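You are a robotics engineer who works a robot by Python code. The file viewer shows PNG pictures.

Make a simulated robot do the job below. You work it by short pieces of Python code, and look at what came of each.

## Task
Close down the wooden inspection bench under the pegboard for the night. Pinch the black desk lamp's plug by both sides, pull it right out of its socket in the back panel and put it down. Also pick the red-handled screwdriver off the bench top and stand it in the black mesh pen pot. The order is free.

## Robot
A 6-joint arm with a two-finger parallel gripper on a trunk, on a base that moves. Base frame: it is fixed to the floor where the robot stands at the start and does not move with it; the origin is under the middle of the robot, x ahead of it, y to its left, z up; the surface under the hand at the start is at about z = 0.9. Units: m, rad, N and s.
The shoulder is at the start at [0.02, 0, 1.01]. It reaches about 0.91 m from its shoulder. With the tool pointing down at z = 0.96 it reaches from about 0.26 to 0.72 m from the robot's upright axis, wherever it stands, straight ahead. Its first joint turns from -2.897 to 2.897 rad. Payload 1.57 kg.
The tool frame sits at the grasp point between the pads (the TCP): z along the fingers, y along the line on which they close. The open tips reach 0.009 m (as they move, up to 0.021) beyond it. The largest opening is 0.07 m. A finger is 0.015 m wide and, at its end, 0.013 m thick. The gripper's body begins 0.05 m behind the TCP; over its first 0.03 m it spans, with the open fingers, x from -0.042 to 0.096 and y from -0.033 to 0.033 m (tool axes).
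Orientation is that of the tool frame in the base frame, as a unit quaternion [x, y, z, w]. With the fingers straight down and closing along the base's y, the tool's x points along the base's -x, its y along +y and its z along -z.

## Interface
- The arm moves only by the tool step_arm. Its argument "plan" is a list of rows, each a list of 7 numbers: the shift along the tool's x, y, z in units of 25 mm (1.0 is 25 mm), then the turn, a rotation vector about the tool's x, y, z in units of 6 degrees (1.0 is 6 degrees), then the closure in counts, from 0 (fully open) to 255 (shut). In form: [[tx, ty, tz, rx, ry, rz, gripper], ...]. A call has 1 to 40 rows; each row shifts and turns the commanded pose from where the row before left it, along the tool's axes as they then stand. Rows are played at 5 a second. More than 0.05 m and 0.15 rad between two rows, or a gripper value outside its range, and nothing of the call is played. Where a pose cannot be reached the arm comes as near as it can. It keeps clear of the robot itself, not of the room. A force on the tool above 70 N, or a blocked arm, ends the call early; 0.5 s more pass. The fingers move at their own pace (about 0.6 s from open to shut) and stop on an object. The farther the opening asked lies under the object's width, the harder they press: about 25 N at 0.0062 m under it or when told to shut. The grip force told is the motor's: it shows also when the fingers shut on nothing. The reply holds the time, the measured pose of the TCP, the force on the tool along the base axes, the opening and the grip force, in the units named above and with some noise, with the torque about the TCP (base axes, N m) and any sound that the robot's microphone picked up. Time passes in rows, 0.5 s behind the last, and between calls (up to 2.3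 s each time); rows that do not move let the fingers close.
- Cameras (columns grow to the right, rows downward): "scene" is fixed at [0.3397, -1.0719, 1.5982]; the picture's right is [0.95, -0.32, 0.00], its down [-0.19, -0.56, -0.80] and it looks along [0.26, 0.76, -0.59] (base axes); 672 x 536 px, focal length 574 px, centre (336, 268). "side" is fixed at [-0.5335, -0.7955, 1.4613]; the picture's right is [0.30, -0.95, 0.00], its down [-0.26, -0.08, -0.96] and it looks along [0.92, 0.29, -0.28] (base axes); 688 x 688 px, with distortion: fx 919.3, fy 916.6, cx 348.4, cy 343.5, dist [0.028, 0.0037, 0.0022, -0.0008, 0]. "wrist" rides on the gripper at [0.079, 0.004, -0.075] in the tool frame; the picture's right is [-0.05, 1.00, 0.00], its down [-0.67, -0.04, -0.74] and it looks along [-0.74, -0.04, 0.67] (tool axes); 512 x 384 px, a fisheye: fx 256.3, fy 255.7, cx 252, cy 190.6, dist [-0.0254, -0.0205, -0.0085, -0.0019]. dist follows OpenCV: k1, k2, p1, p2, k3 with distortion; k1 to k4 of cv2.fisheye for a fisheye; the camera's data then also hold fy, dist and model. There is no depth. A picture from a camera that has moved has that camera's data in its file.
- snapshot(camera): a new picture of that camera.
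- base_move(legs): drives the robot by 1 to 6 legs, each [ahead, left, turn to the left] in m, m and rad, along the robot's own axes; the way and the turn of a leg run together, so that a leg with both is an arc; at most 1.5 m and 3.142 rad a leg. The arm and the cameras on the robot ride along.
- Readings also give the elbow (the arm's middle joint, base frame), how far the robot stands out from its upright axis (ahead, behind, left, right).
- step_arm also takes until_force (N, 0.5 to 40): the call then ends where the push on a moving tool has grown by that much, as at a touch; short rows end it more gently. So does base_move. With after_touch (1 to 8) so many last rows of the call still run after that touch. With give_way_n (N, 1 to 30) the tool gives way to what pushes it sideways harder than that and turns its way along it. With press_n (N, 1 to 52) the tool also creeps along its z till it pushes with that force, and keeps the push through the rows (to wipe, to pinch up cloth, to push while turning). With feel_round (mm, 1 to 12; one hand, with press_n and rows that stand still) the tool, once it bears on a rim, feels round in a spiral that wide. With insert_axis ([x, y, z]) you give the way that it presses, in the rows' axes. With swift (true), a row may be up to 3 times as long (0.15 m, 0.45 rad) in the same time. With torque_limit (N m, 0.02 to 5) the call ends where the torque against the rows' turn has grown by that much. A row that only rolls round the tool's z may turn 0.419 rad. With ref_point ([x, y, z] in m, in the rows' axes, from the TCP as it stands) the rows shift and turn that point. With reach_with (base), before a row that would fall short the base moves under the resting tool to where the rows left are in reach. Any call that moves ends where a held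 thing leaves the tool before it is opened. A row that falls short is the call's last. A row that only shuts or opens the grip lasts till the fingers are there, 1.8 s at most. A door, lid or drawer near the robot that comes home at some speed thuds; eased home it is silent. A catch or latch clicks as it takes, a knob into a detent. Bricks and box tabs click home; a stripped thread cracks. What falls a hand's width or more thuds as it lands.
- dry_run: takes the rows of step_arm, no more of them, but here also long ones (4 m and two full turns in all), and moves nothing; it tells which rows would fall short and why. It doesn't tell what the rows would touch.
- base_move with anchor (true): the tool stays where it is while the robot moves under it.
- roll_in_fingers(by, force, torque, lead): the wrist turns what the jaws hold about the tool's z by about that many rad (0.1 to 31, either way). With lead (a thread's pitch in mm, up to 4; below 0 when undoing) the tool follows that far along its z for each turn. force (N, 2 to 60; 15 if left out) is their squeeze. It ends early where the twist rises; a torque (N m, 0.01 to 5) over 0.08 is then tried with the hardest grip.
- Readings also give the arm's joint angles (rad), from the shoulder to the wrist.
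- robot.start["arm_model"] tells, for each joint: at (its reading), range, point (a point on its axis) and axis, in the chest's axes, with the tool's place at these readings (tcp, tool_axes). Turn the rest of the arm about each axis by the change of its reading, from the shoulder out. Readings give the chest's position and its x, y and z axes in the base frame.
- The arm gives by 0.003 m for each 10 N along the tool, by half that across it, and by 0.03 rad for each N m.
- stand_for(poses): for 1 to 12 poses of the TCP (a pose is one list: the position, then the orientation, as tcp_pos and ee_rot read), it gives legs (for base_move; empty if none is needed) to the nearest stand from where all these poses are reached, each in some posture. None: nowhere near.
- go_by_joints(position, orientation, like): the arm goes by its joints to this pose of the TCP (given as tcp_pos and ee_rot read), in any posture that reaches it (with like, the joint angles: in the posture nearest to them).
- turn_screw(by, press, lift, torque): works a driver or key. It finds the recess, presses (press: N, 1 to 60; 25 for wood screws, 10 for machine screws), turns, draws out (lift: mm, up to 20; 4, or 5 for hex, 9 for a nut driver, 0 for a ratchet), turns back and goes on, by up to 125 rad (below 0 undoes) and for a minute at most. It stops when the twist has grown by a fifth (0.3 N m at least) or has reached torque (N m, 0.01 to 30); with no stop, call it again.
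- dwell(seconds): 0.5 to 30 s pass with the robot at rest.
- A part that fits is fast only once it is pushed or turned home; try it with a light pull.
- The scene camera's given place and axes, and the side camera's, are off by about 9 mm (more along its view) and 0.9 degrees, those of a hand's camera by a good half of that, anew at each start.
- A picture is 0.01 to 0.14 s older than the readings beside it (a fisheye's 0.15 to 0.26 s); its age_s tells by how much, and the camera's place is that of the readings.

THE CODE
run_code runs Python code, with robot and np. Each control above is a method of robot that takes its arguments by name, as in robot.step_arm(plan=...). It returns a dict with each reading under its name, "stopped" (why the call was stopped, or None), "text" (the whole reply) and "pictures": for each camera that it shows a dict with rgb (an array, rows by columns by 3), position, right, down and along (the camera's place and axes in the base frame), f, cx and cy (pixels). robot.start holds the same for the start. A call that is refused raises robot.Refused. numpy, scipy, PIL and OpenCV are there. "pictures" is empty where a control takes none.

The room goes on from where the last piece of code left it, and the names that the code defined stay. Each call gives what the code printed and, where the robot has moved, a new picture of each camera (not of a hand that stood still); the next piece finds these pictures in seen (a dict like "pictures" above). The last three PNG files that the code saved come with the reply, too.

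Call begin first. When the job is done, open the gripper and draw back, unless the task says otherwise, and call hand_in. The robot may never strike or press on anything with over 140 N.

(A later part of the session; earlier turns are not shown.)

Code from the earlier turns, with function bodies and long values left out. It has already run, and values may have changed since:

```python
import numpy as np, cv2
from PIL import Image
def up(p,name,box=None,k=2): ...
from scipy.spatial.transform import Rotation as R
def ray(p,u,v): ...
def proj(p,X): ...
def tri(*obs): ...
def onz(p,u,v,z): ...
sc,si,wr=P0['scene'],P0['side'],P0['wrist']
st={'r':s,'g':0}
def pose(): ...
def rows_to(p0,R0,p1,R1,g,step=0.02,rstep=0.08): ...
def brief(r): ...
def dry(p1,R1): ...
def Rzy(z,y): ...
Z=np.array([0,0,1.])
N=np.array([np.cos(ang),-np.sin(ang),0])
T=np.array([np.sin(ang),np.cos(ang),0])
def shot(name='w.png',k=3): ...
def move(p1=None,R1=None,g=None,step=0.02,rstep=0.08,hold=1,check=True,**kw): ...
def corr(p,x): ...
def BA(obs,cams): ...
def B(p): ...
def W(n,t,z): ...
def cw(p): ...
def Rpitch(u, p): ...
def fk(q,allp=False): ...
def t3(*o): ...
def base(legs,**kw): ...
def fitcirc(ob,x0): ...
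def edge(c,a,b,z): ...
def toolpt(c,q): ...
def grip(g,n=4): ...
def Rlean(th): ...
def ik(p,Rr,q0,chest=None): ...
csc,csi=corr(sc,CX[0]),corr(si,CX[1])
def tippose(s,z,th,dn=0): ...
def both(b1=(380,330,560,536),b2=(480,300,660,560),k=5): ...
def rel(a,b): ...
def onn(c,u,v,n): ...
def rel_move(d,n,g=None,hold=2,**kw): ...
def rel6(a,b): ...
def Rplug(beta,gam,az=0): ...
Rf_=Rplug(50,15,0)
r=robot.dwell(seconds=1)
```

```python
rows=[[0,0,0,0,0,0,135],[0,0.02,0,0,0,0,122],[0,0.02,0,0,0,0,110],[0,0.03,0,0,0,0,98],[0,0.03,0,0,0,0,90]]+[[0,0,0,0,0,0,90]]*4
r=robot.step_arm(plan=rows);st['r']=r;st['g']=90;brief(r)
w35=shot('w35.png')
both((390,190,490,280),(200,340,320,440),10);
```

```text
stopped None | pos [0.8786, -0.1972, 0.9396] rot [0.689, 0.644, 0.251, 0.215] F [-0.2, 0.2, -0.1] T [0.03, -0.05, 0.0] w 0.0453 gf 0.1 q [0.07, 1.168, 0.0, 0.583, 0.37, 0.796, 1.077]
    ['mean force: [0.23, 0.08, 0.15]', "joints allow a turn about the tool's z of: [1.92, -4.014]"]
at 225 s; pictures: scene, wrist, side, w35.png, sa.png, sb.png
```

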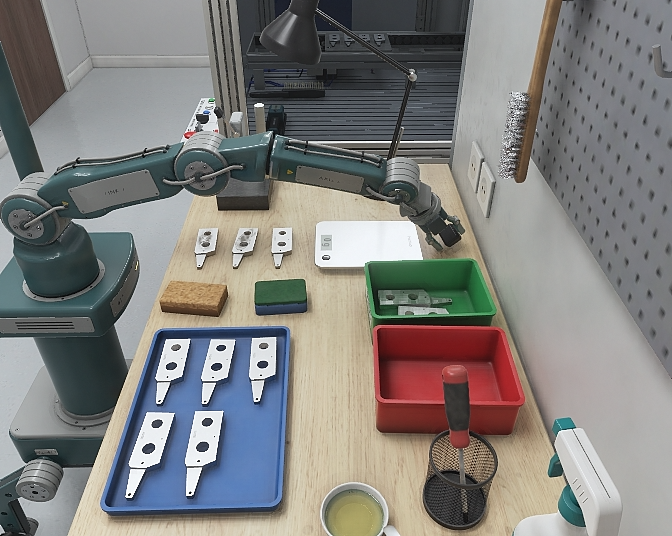

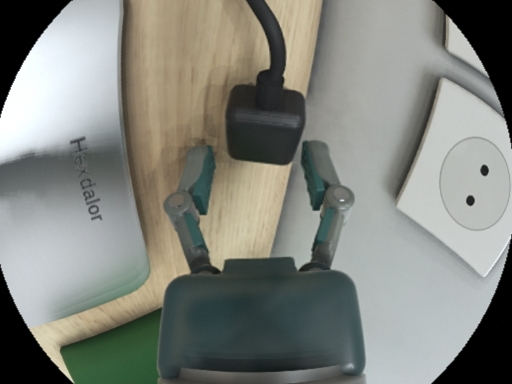

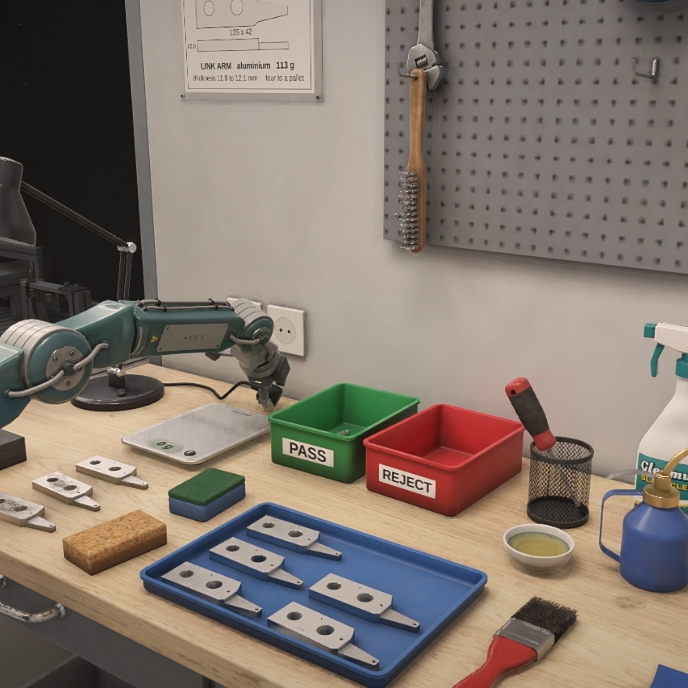

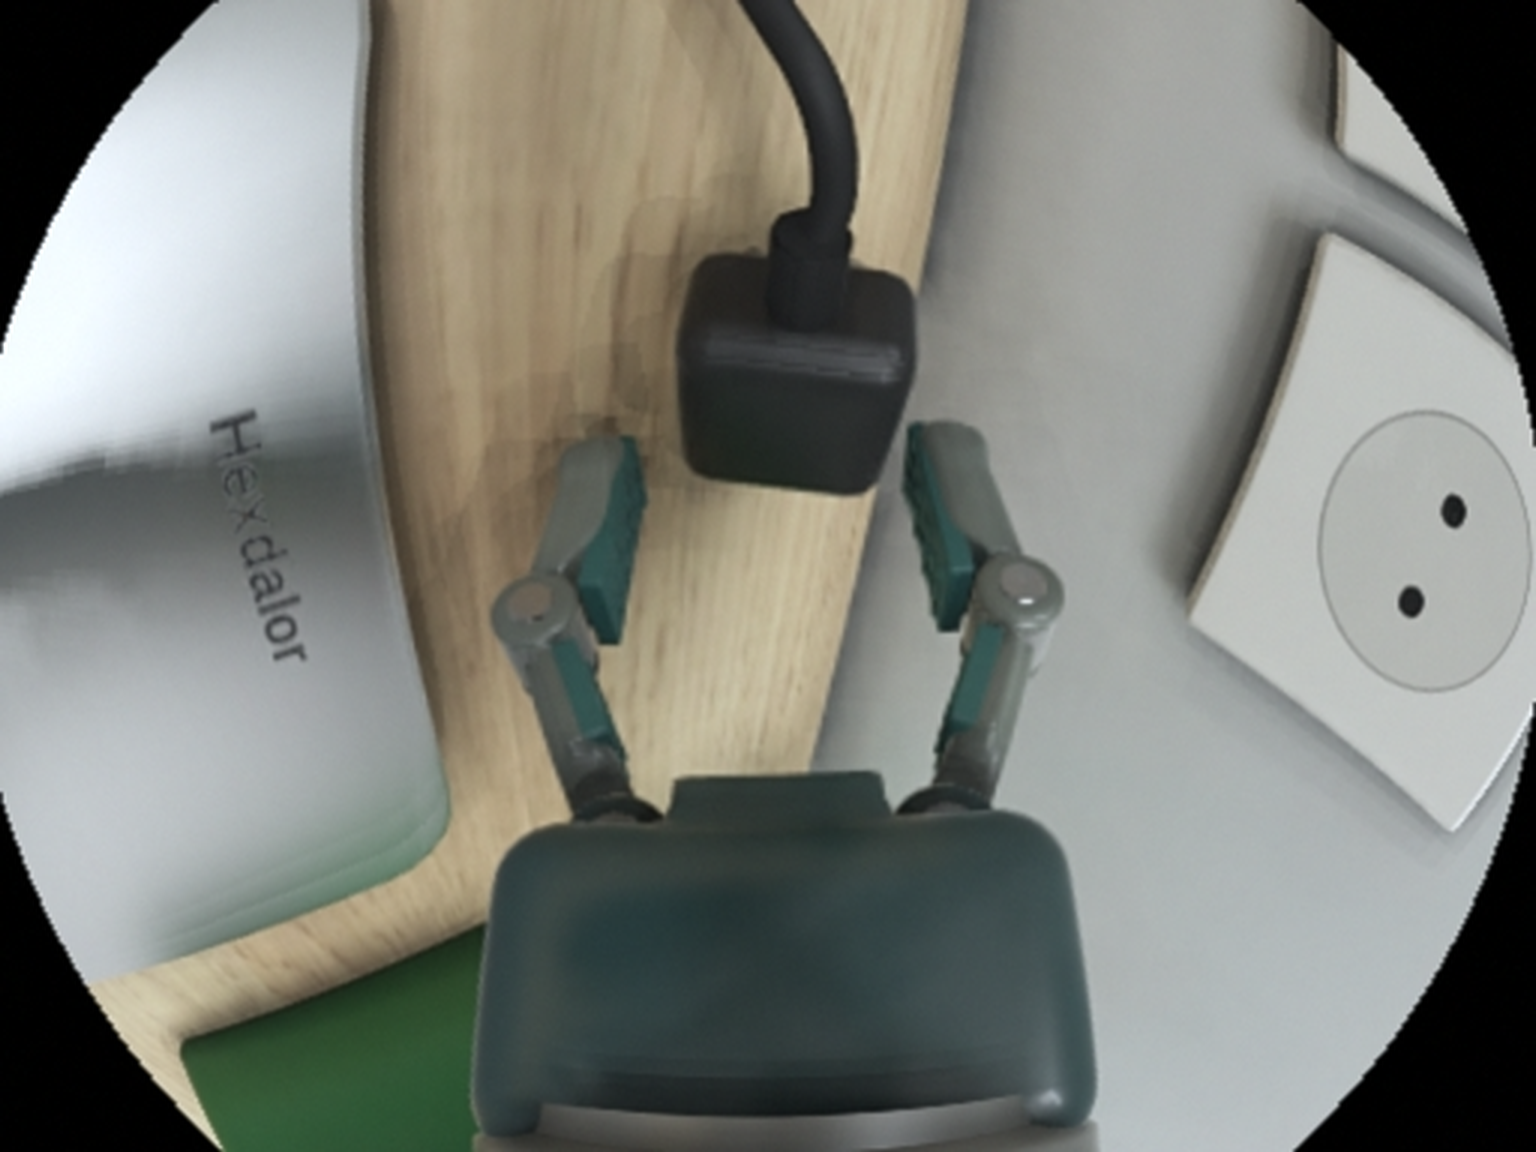

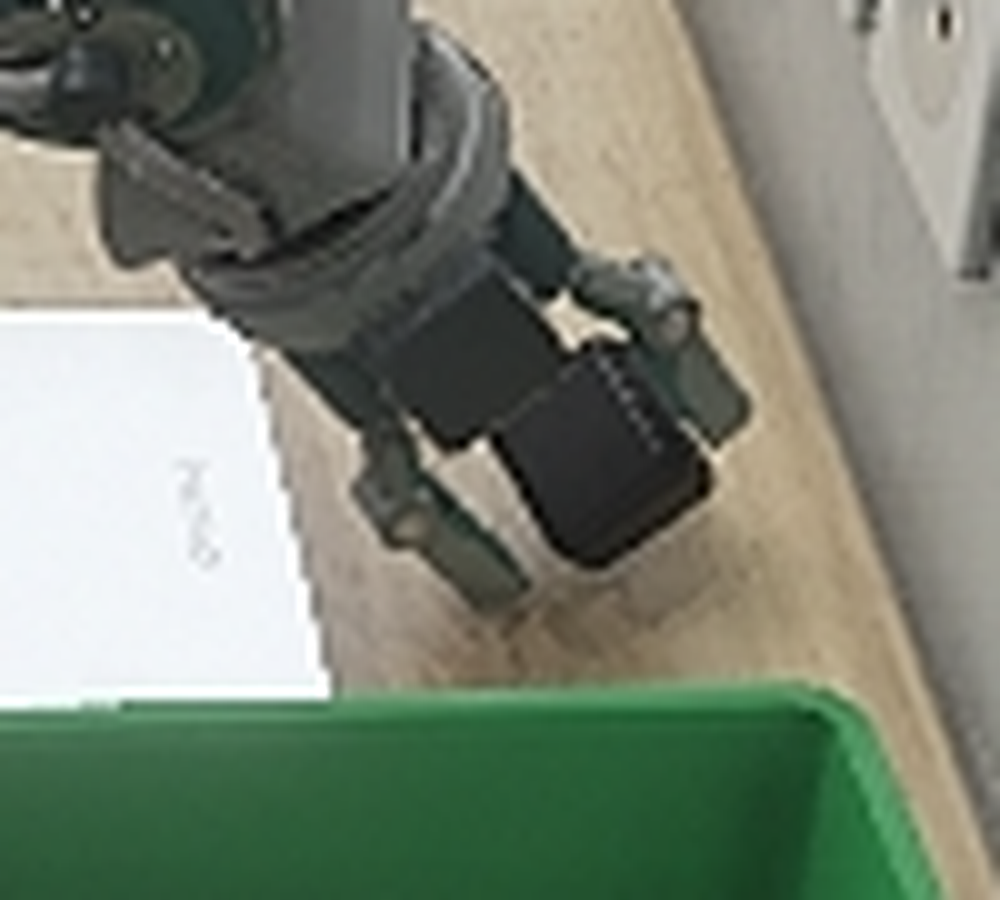

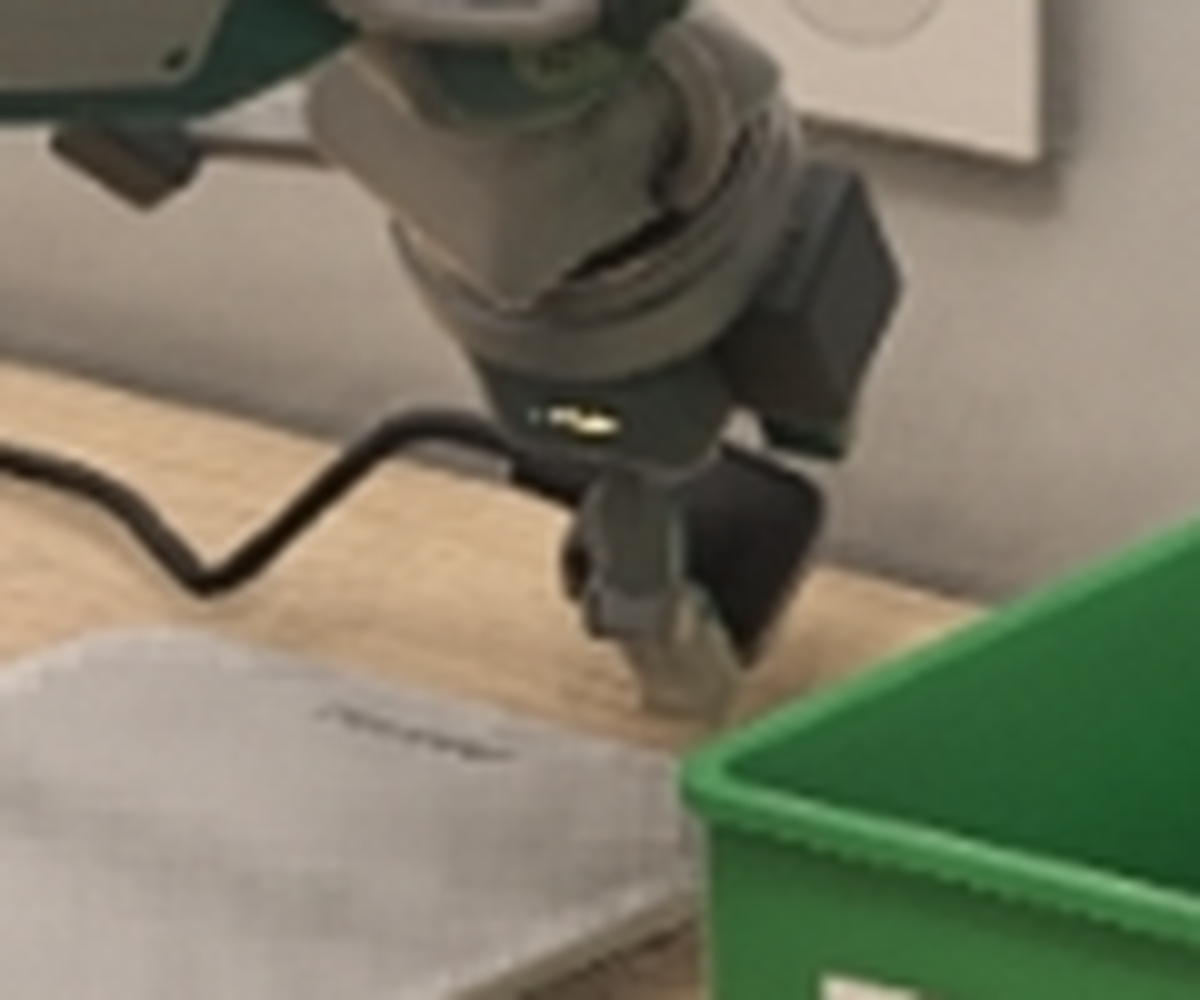

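```python
p,Rr=pose()
r=rel_move(Rr.apply([-0.012,0,-0.045]),10,hold=1,until_force=4)
w36=shot('w36.png')
r=move(W(0.78,0.06,1.06),Rpitch(N,65),step=0.01,rstep=0.05,g=0)
robot.dwell(seconds=3)
w37=shot('w37.png')
both((390,170,500,280),(150,340,320,440),8);
```

```text
stopped None | pos [0.8498, -0.2114, 0.974] rot [0.688, 0.646, 0.251, 0.215] F [0.4, -0.1, -0.1] T [-0.01, 0.04, 0.01] w 0.0453 gf 0.0 q [0.103, 1.019, 0.0, 0.775, 0.412, 0.766, 1.011]
    ["joints allow a turn about the tool's z of: [1.92, -4.014]"]
   B [0.8736 0.06   0.974 ] F bench [ 0.4114  0.0278 -0.1   ]
stopped None | pos [0.7599, -0.1813, 1.0595] rot [0.154, 0.964, -0.034, 0.213] F [0.0, -0.9, 0.6] T [0.01, 0.02, -0.03] w 0.0699 gf 0.0 q [0.047, 0.695, 0.0, 1.065, 0.023, 0.948, -0.049]
    ["joints allow a turn about the tool's z of: [2.967, -2.967]"]
    err mm [-0.785   1.3425 -0.5   ] deg [ 0.028   0.0764 -0.2521]
at 237 s; pictures: scene, wrist, side, w37.png, sa.png, sb.png
```

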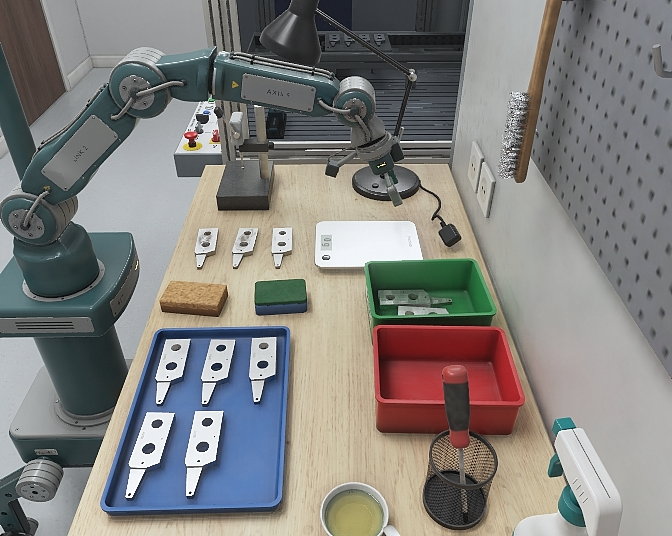

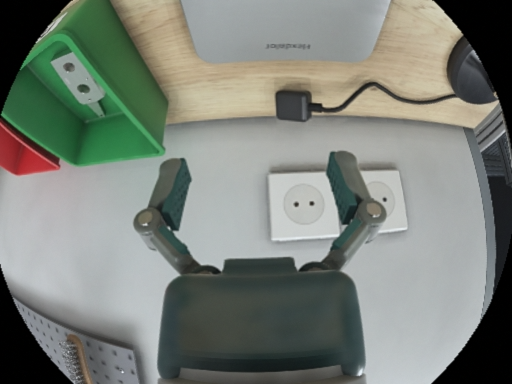

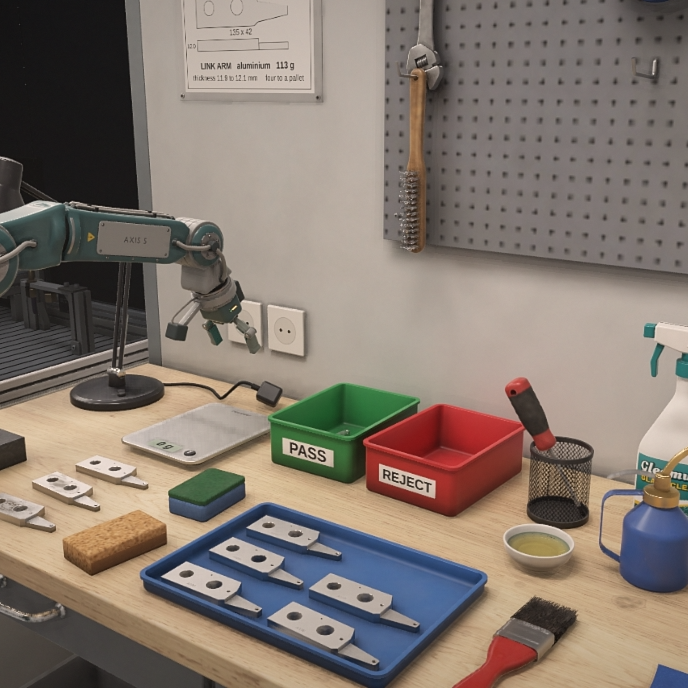

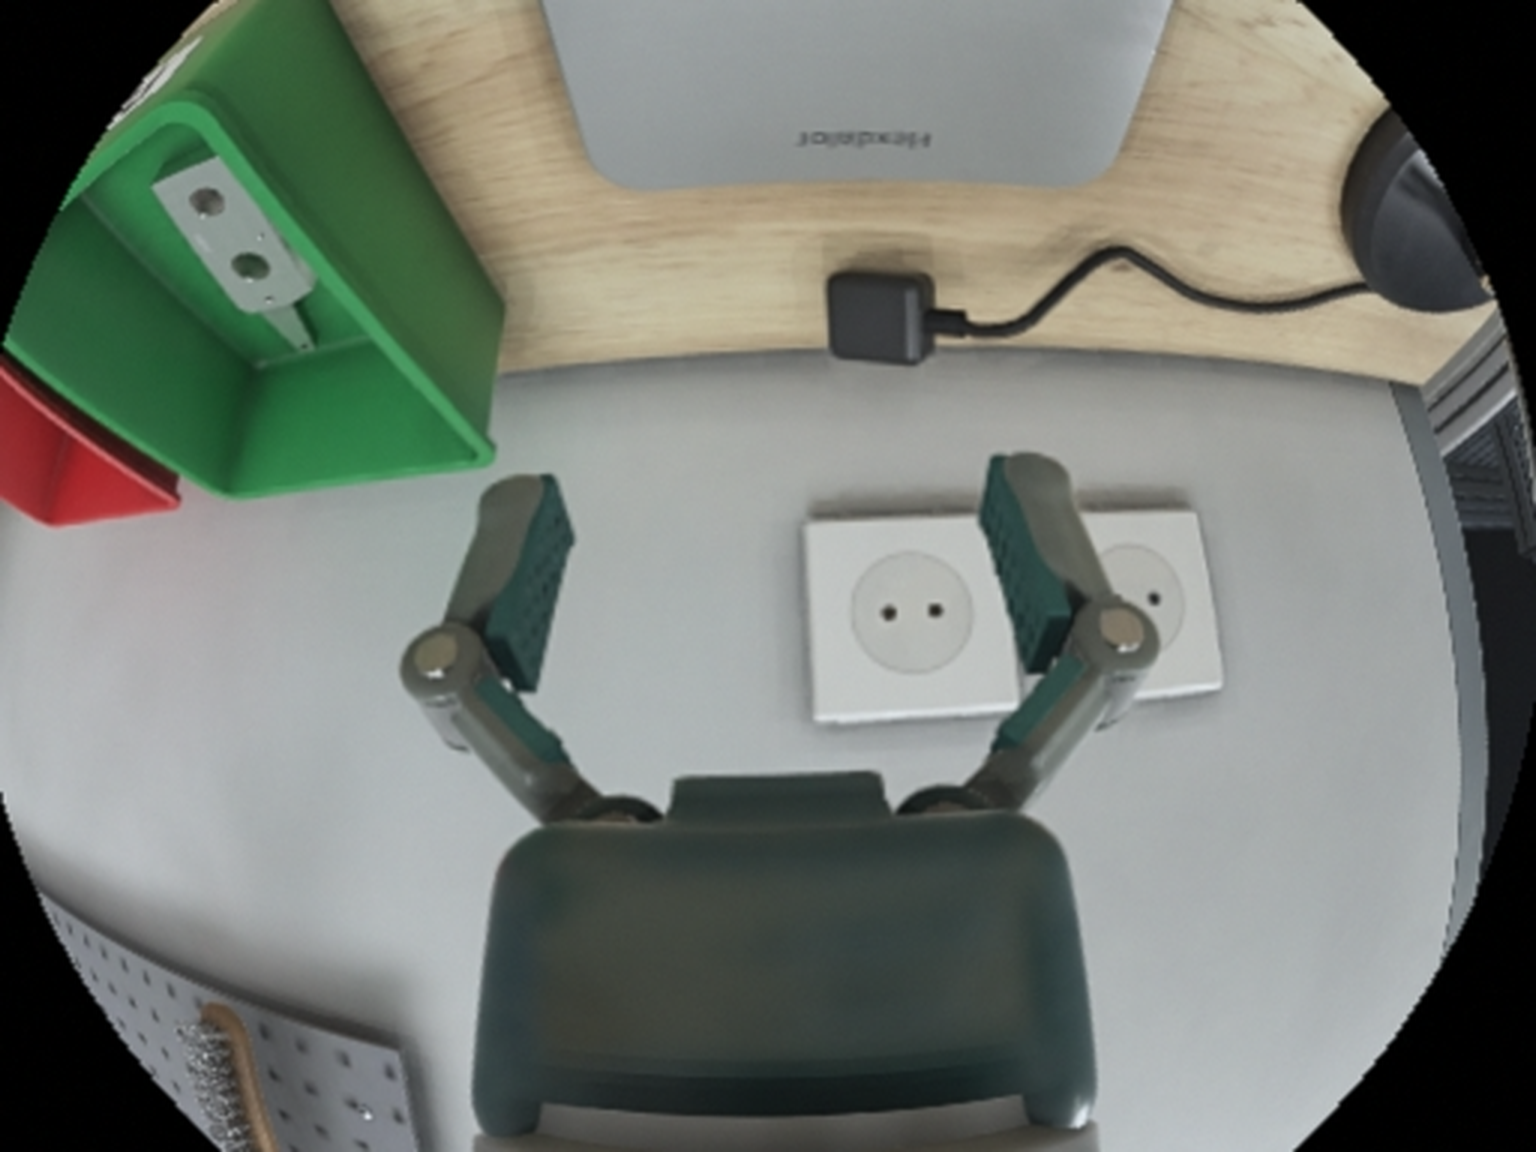

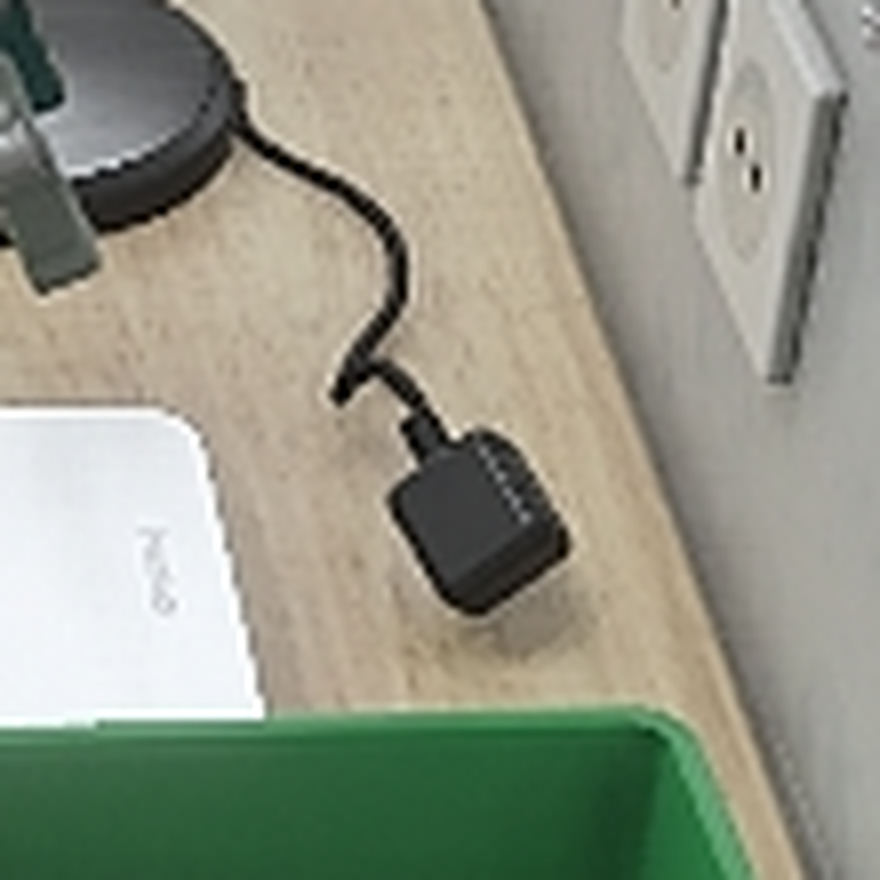

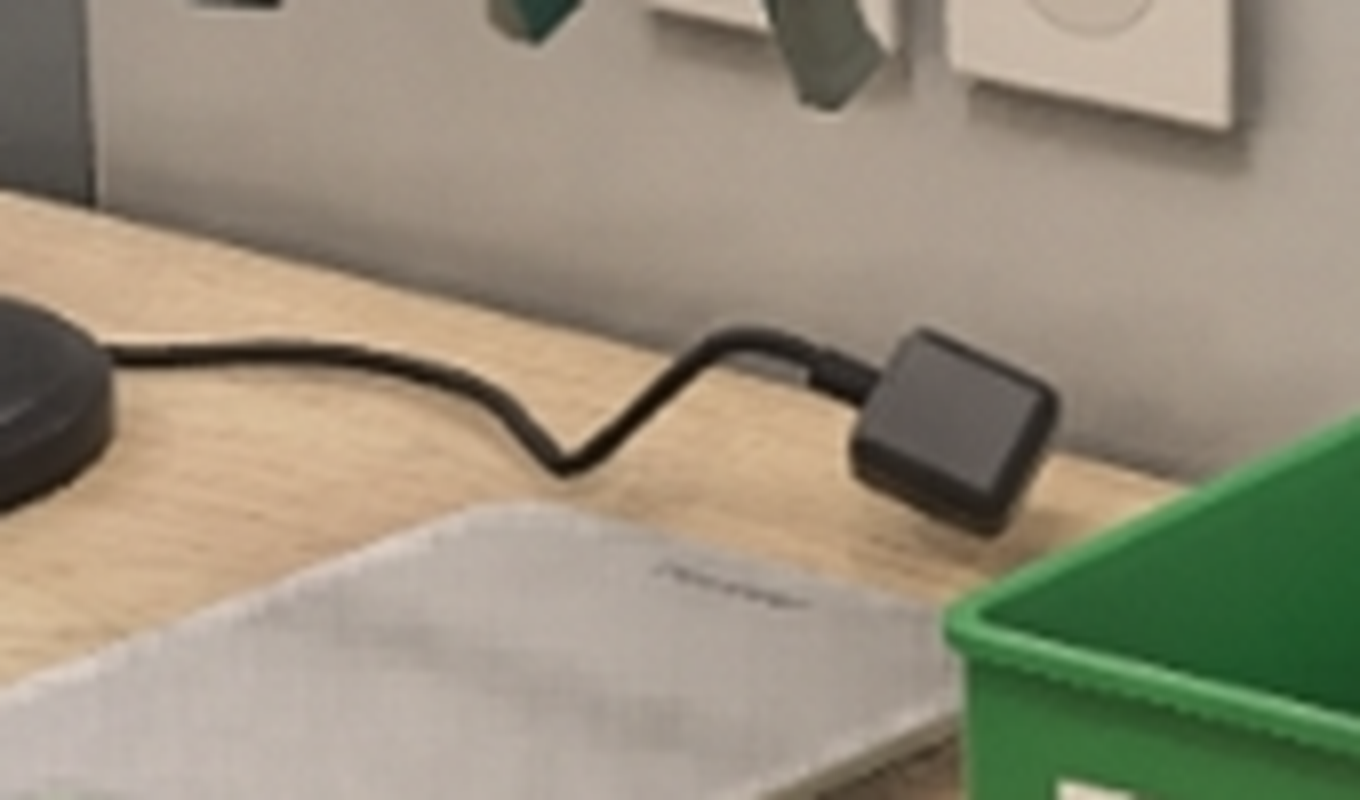

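```python
c37=cw(w37)
Cn={}
for k_,(a,b,c) in {'A':((475,440),(925,335),(915,360)),'B':((535,525),(1045,395),(835,352)),'C':((450,585),(990,500),(830,283)),'D':((392,497),(862,440),(915,290))}.items():
    X,e=tri((csc,390+a[0]/8,170+a[1]/8),(csi,150+b[0]/8,340+b[1]/8));Cn[k_]=X
    X2,e2=tri((csc,390+a[0]/8,170+a[1]/8),(csi,150+b[0]/8,340+b[1]/8),(c37,c[0]/3,c[1]/3));print(k_,B(X),e,B(X2),e2)
ctr=sum(Cn.values())/4;rf=(Cn['A']+Cn['D']-Cn['B']-Cn['C']);rf/=np.linalg.norm(rf);yy=(Cn['A']+Cn['B']-Cn['C']-Cn['D']);yy/=np.linalg.norm(yy);pp=np.cross(rf,yy);pp/=np.linalg.norm(pp)
print(B(rf),B(yy),B(pp),'pin',B(ctr+pp*0.043-yy*0.0095),'corner',B(ctr+pp*0.024-yy*0.017-rf*0.017))
r=move(W(0.84,0.03,0.985),Rpitch(R.from_rotvec(Z*np.radians(22)).apply(N),52),step=0.01,rstep=0.05,until_force=4)
w38=shot('w38.png')
```

```text
A [0.9085 0.1048 0.946 ] [0.0003 0.0003] [0.9109 0.1092 0.9441] [0.0014 0.0019 0.0016]
B [0.9217 0.0823 0.9331] [0.0011 0.0011] [0.9214 0.0818 0.9333] [0.0012 0.001  0.0002]
C [0.9017 0.0823 0.9144] [0.0012 0.0012] [0.901  0.0812 0.9148] [0.0015 0.001  0.0006]
D [0.8893 0.1075 0.9265] [0.0005 0.0005] [0.8907 0.11   0.9255] [0.001  0.0012 0.0011]
[-0.4307  0.7998  0.4181] [ 0.7143 -0.05    0.6981] [ 0.5801  0.6002 -0.5506] pin [0.9235 0.1205 0.8997] corner [0.9144 0.0959 0.8978]
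stopped None | pos [0.8104, -0.2307, 0.9868] rot [-0.034, 0.945, 0.013, 0.324] F [-0.1, -0.1, -0.1] T [-0.01, 0.03, 0.01] w 0.0699 gf 0.1 q [0.159, 0.902, 0.0, 0.956, 0.487, 0.756, -0.812]
    ["joints allow a turn about the tool's z of: [3.84, -2.094]"]
    err mm [ 1.84   -1.0683  1.8   ] deg [0.1346 0.1555 0.0712]
at 242 s; pictures: scene, wrist, side, w38.png
```

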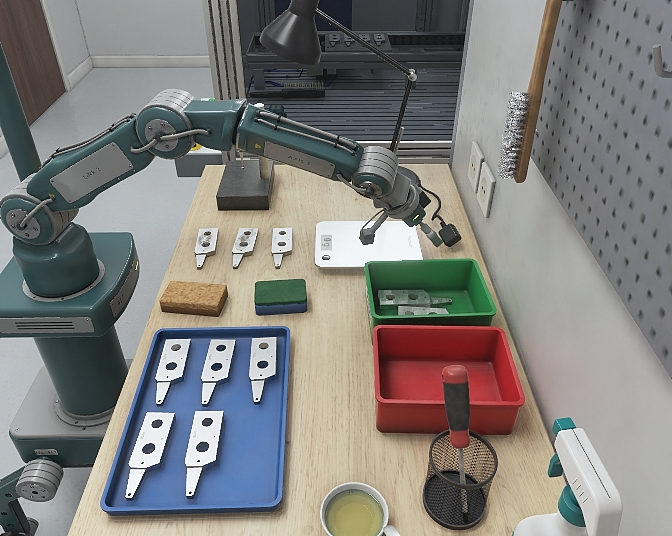

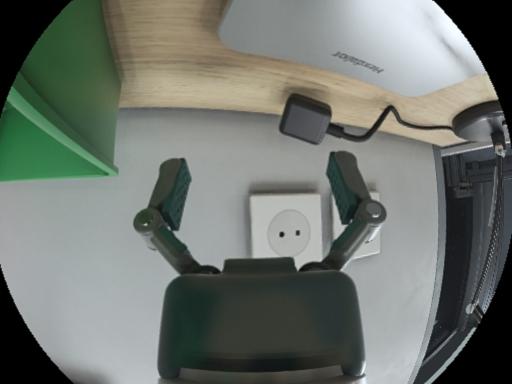

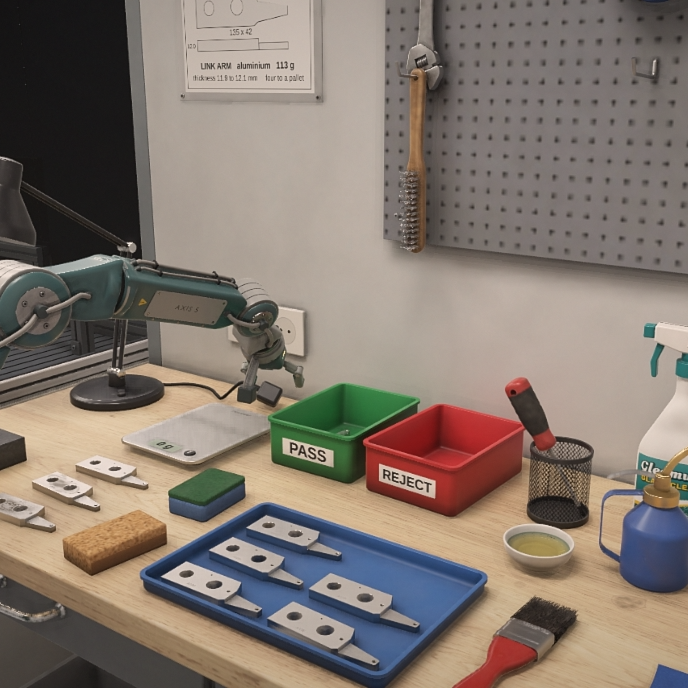

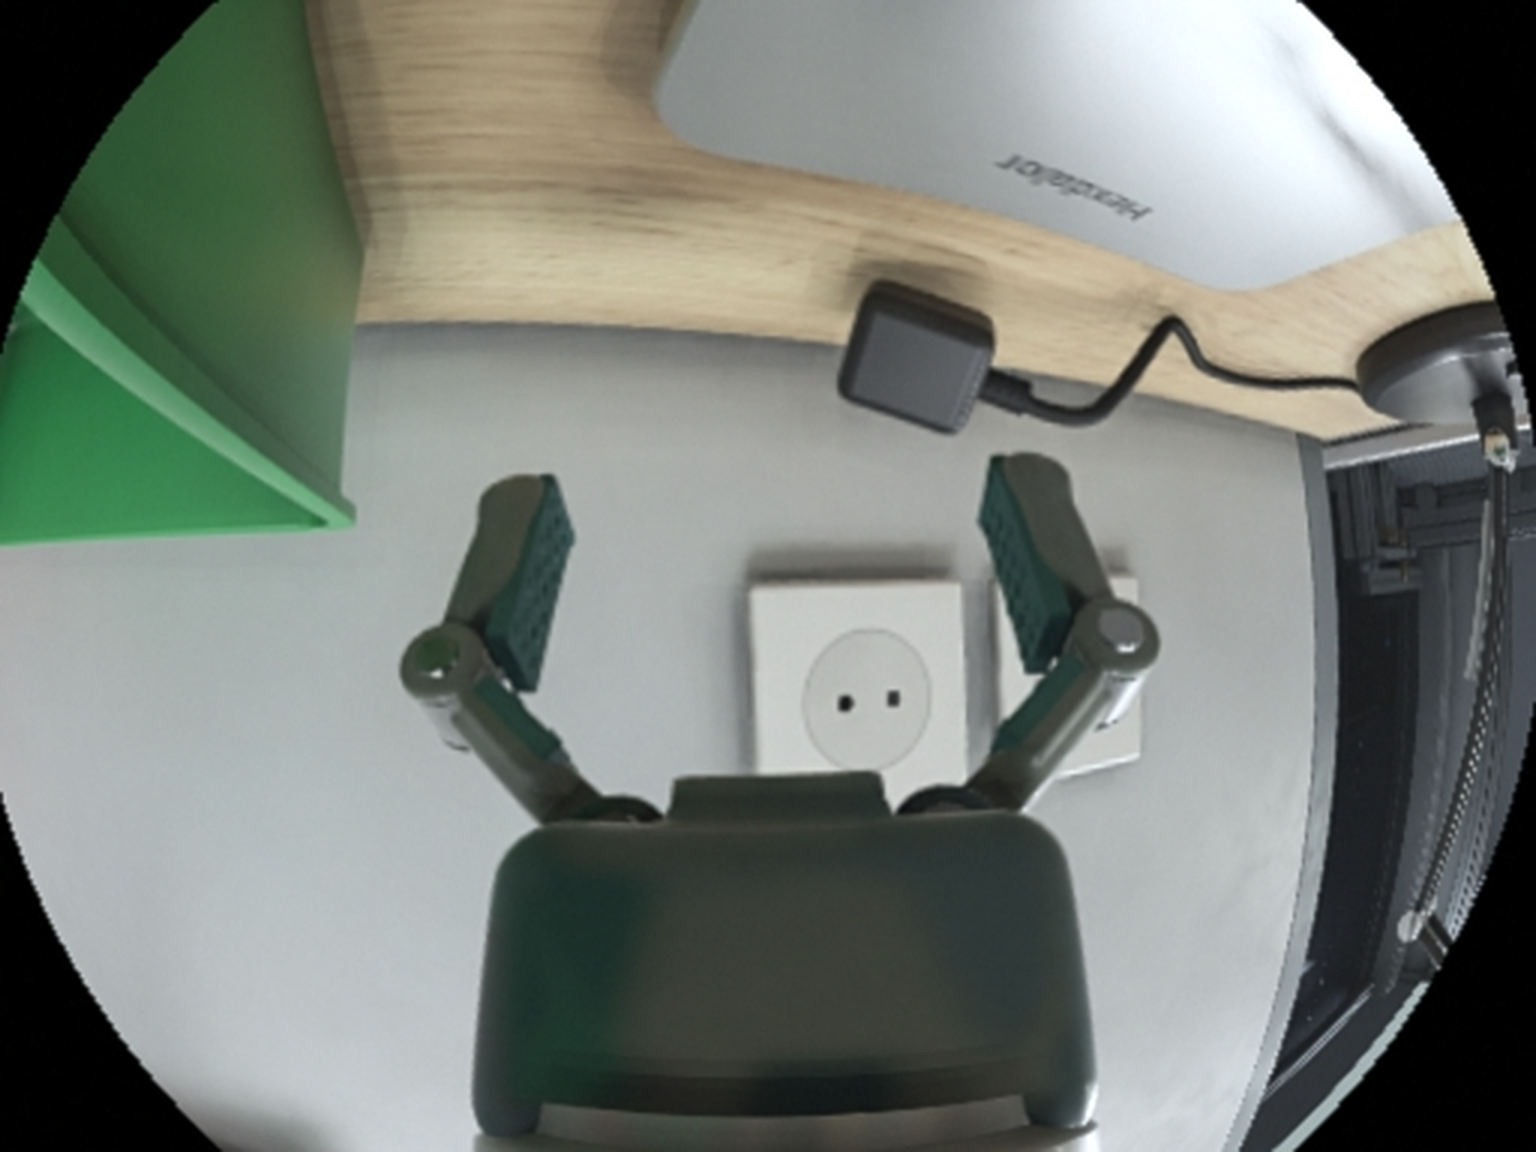

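```python
r=move(W(0.76,0.04,1.09),Rpitch(N,62),step=0.01,rstep=0.05)
r=move(W(0.42,0.02,1.20),Rpitch(N,88),step=0.02)
r=base([[-0.15,0,0]])
a0=robot.snapshot(camera='scene')['pictures']['scene'];b0=robot.snapshot(camera='side')['pictures']['side']
r=robot.dwell(seconds=10);print(r['text'])
a1=robot.snapshot(camera='scene')['pictures']['scene'];b1=robot.snapshot(camera='side')['pictures']['side']
def df(x,y):
    x=cv2.GaussianBlur(x['rgb'].astype(np.float32),(3,3),0);y=cv2.GaussianBlur(y['rgb'].astype(np.float32),(3,3),0)
    return np.clip(np.abs(x-y*x.mean()/y.mean()).max(2)*3,0,255).astype(np.uint8)
Image.fromarray(np.hstack([df(sc,a1),df(a0,a1)])).save('d1.png');Image.fromarray(np.hstack([df(si,b1),df(b0,b1)])).save('d2.png')
up(b1,'fin.png',k=2)
```

```text
stopped None | pos [0.7349, -0.1956, 1.0862] rot [0.152, 0.958, -0.037, 0.241] F [0.2, 0.5, -0.1] T [-0.02, -0.04, 0.0] w 0.0699 gf 0.1 q [0.086, 0.592, 0.0, 1.175, 0.054, 0.883, -0.106]
    ["joints allow a turn about the tool's z of: [2.967, -2.793]"]
    err mm [-0.606  -0.0727 -3.8   ] deg [ 0.0615 -0.251  -0.0973]
stopped None | pos [0.4071, -0.1087, 1.2038] rot [0.153, 0.988, -0.005, 0.016] F [0.3, -1.2, -0.5] T [0.05, 0.01, -0.03] w 0.0699 gf 0.0 q [0.197, -0.152, 0.0, 1.766, 0.002, 1.492, -0.201]
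    ["joints allow a turn about the tool's z of: [3.142, -2.793]"]
    err mm [1.2832 1.3579 3.8   ] deg [-0.2415  0.1825  0.2894]
stopped None | pos [0.2648, -0.0635, 1.2031] rot [0.152, 0.988, -0.005, 0.017] F [0.1, 0.3, 0.2] T [0.0, 0.0, 0.0] w 0.0699 gf 0.2 q [0.197, -0.152, 0.0, 1.768, 0.002, 1.491, -0.201]
base [-0.0617, 0.11, -0.306] [-0.0925  0.0857  0.    ] -17.53250853100319
time_s: 261.7
tcp_pos: [0.2644, -0.0637, 1.2032]
ee_rot: [0.152, 0.988, -0.005, 0.017]
force: [-1.1, 0.5, -0.7]
mean force: [0.01, -0.03, 0.03]
torque: [0.01, 0.0, -0.01]
width: 0.0699
gripper_force: 0.2
joint angles: [0.197, -0.152, 0.0, 1.766, 0.002, 1.492, -0.201]
elbow: [-0.056, 0.1141, 1.3766]
robot x, y, heading: [-0.0619, 0.11, -0.306]
stands out: [0.405, 0.369, 0.325, 0.325]
chest position: [-0.0596, 0.112, 1.0084]
chest axes: [[0.9526, -0.3042, -0.0006], [0.3042, 0.9526, -0.0005], [0.0008, 0.0003, 1.0]]
at 262 s; pictures: scene, wrist, side, d1.png, d2.png, fin.png
```

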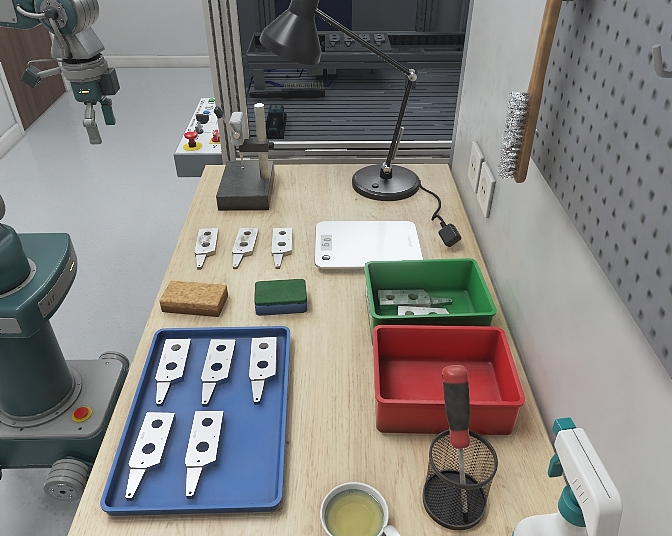

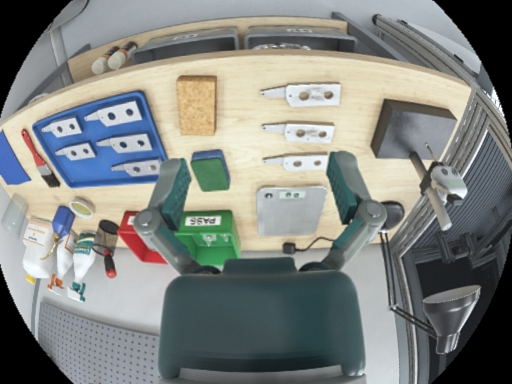

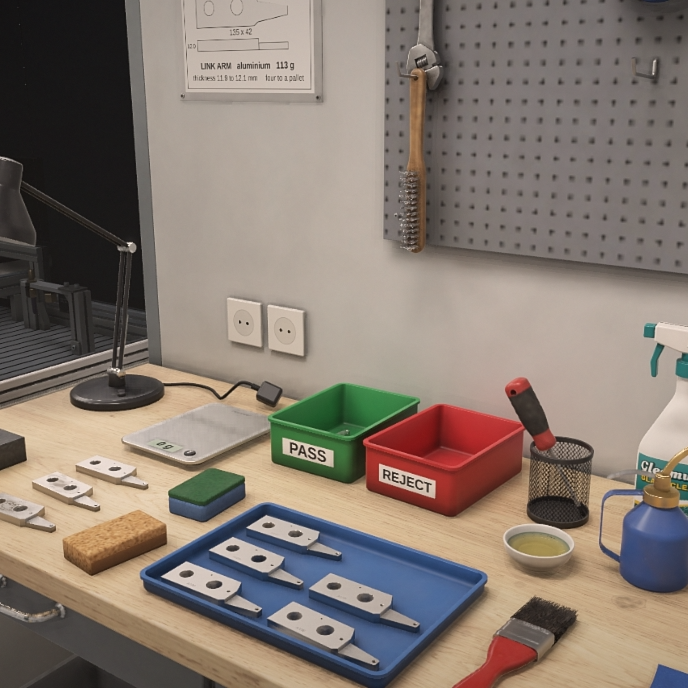

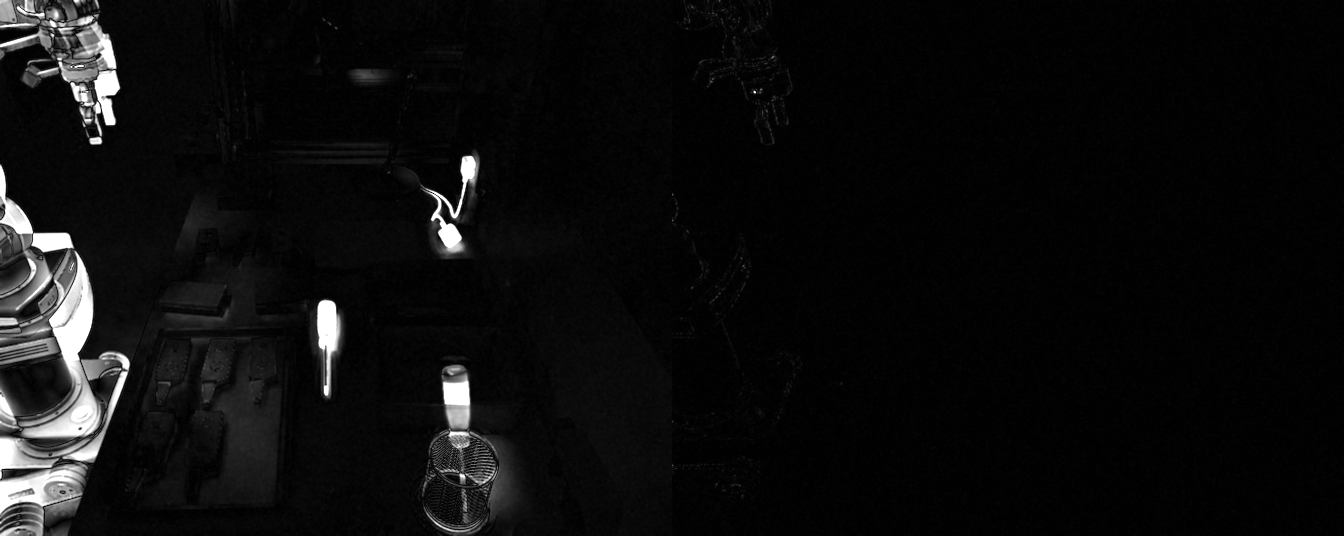

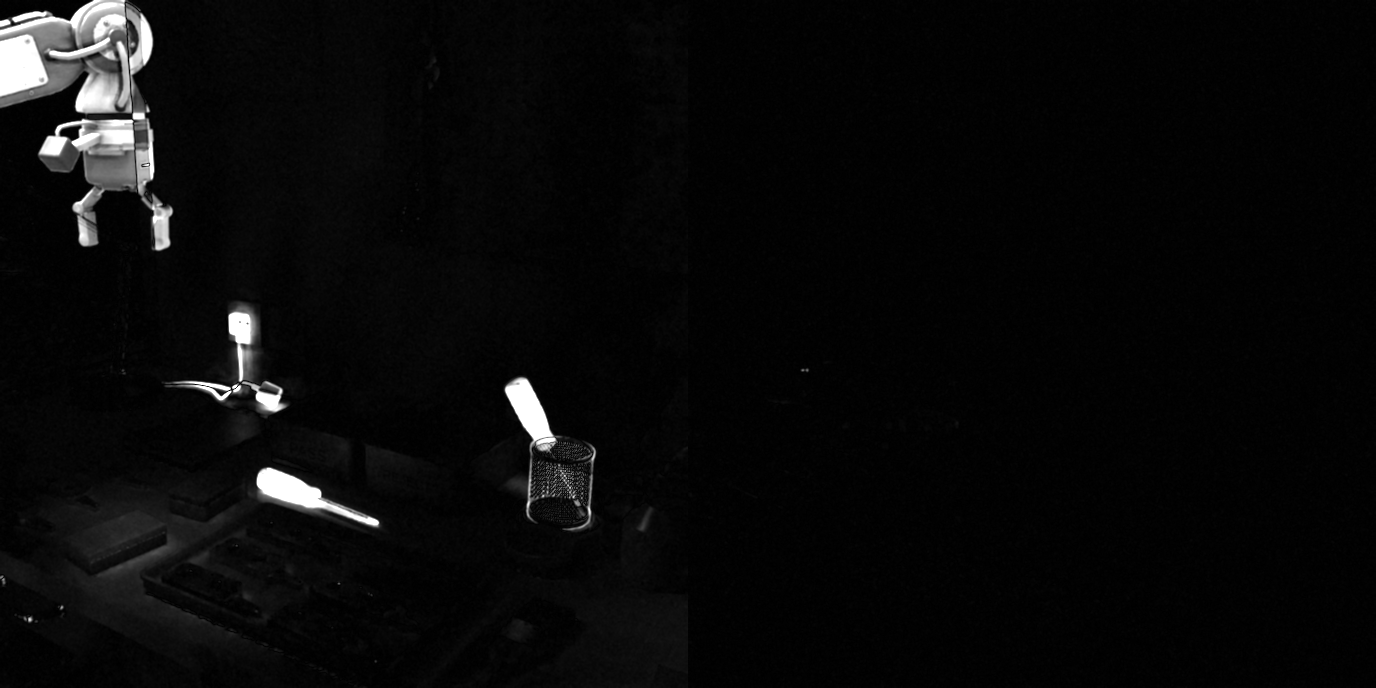

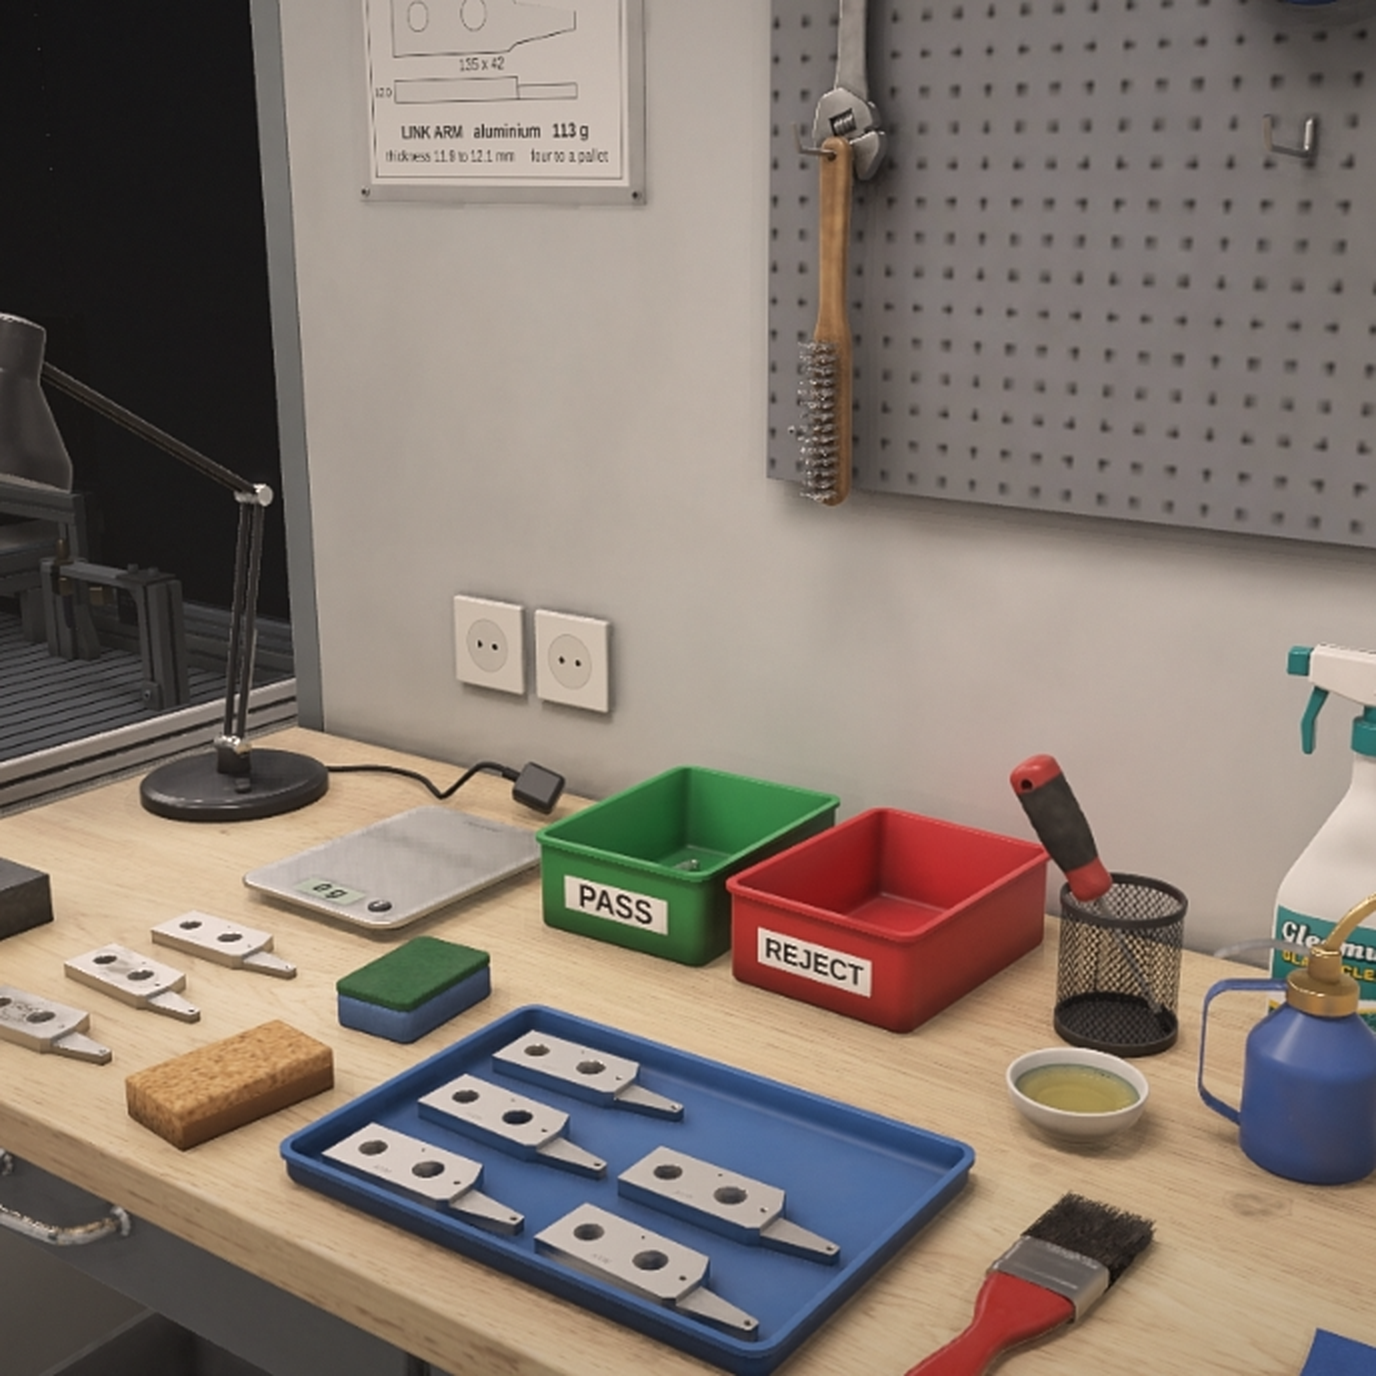

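Request:
hand_in()

```text
Handed in.
```

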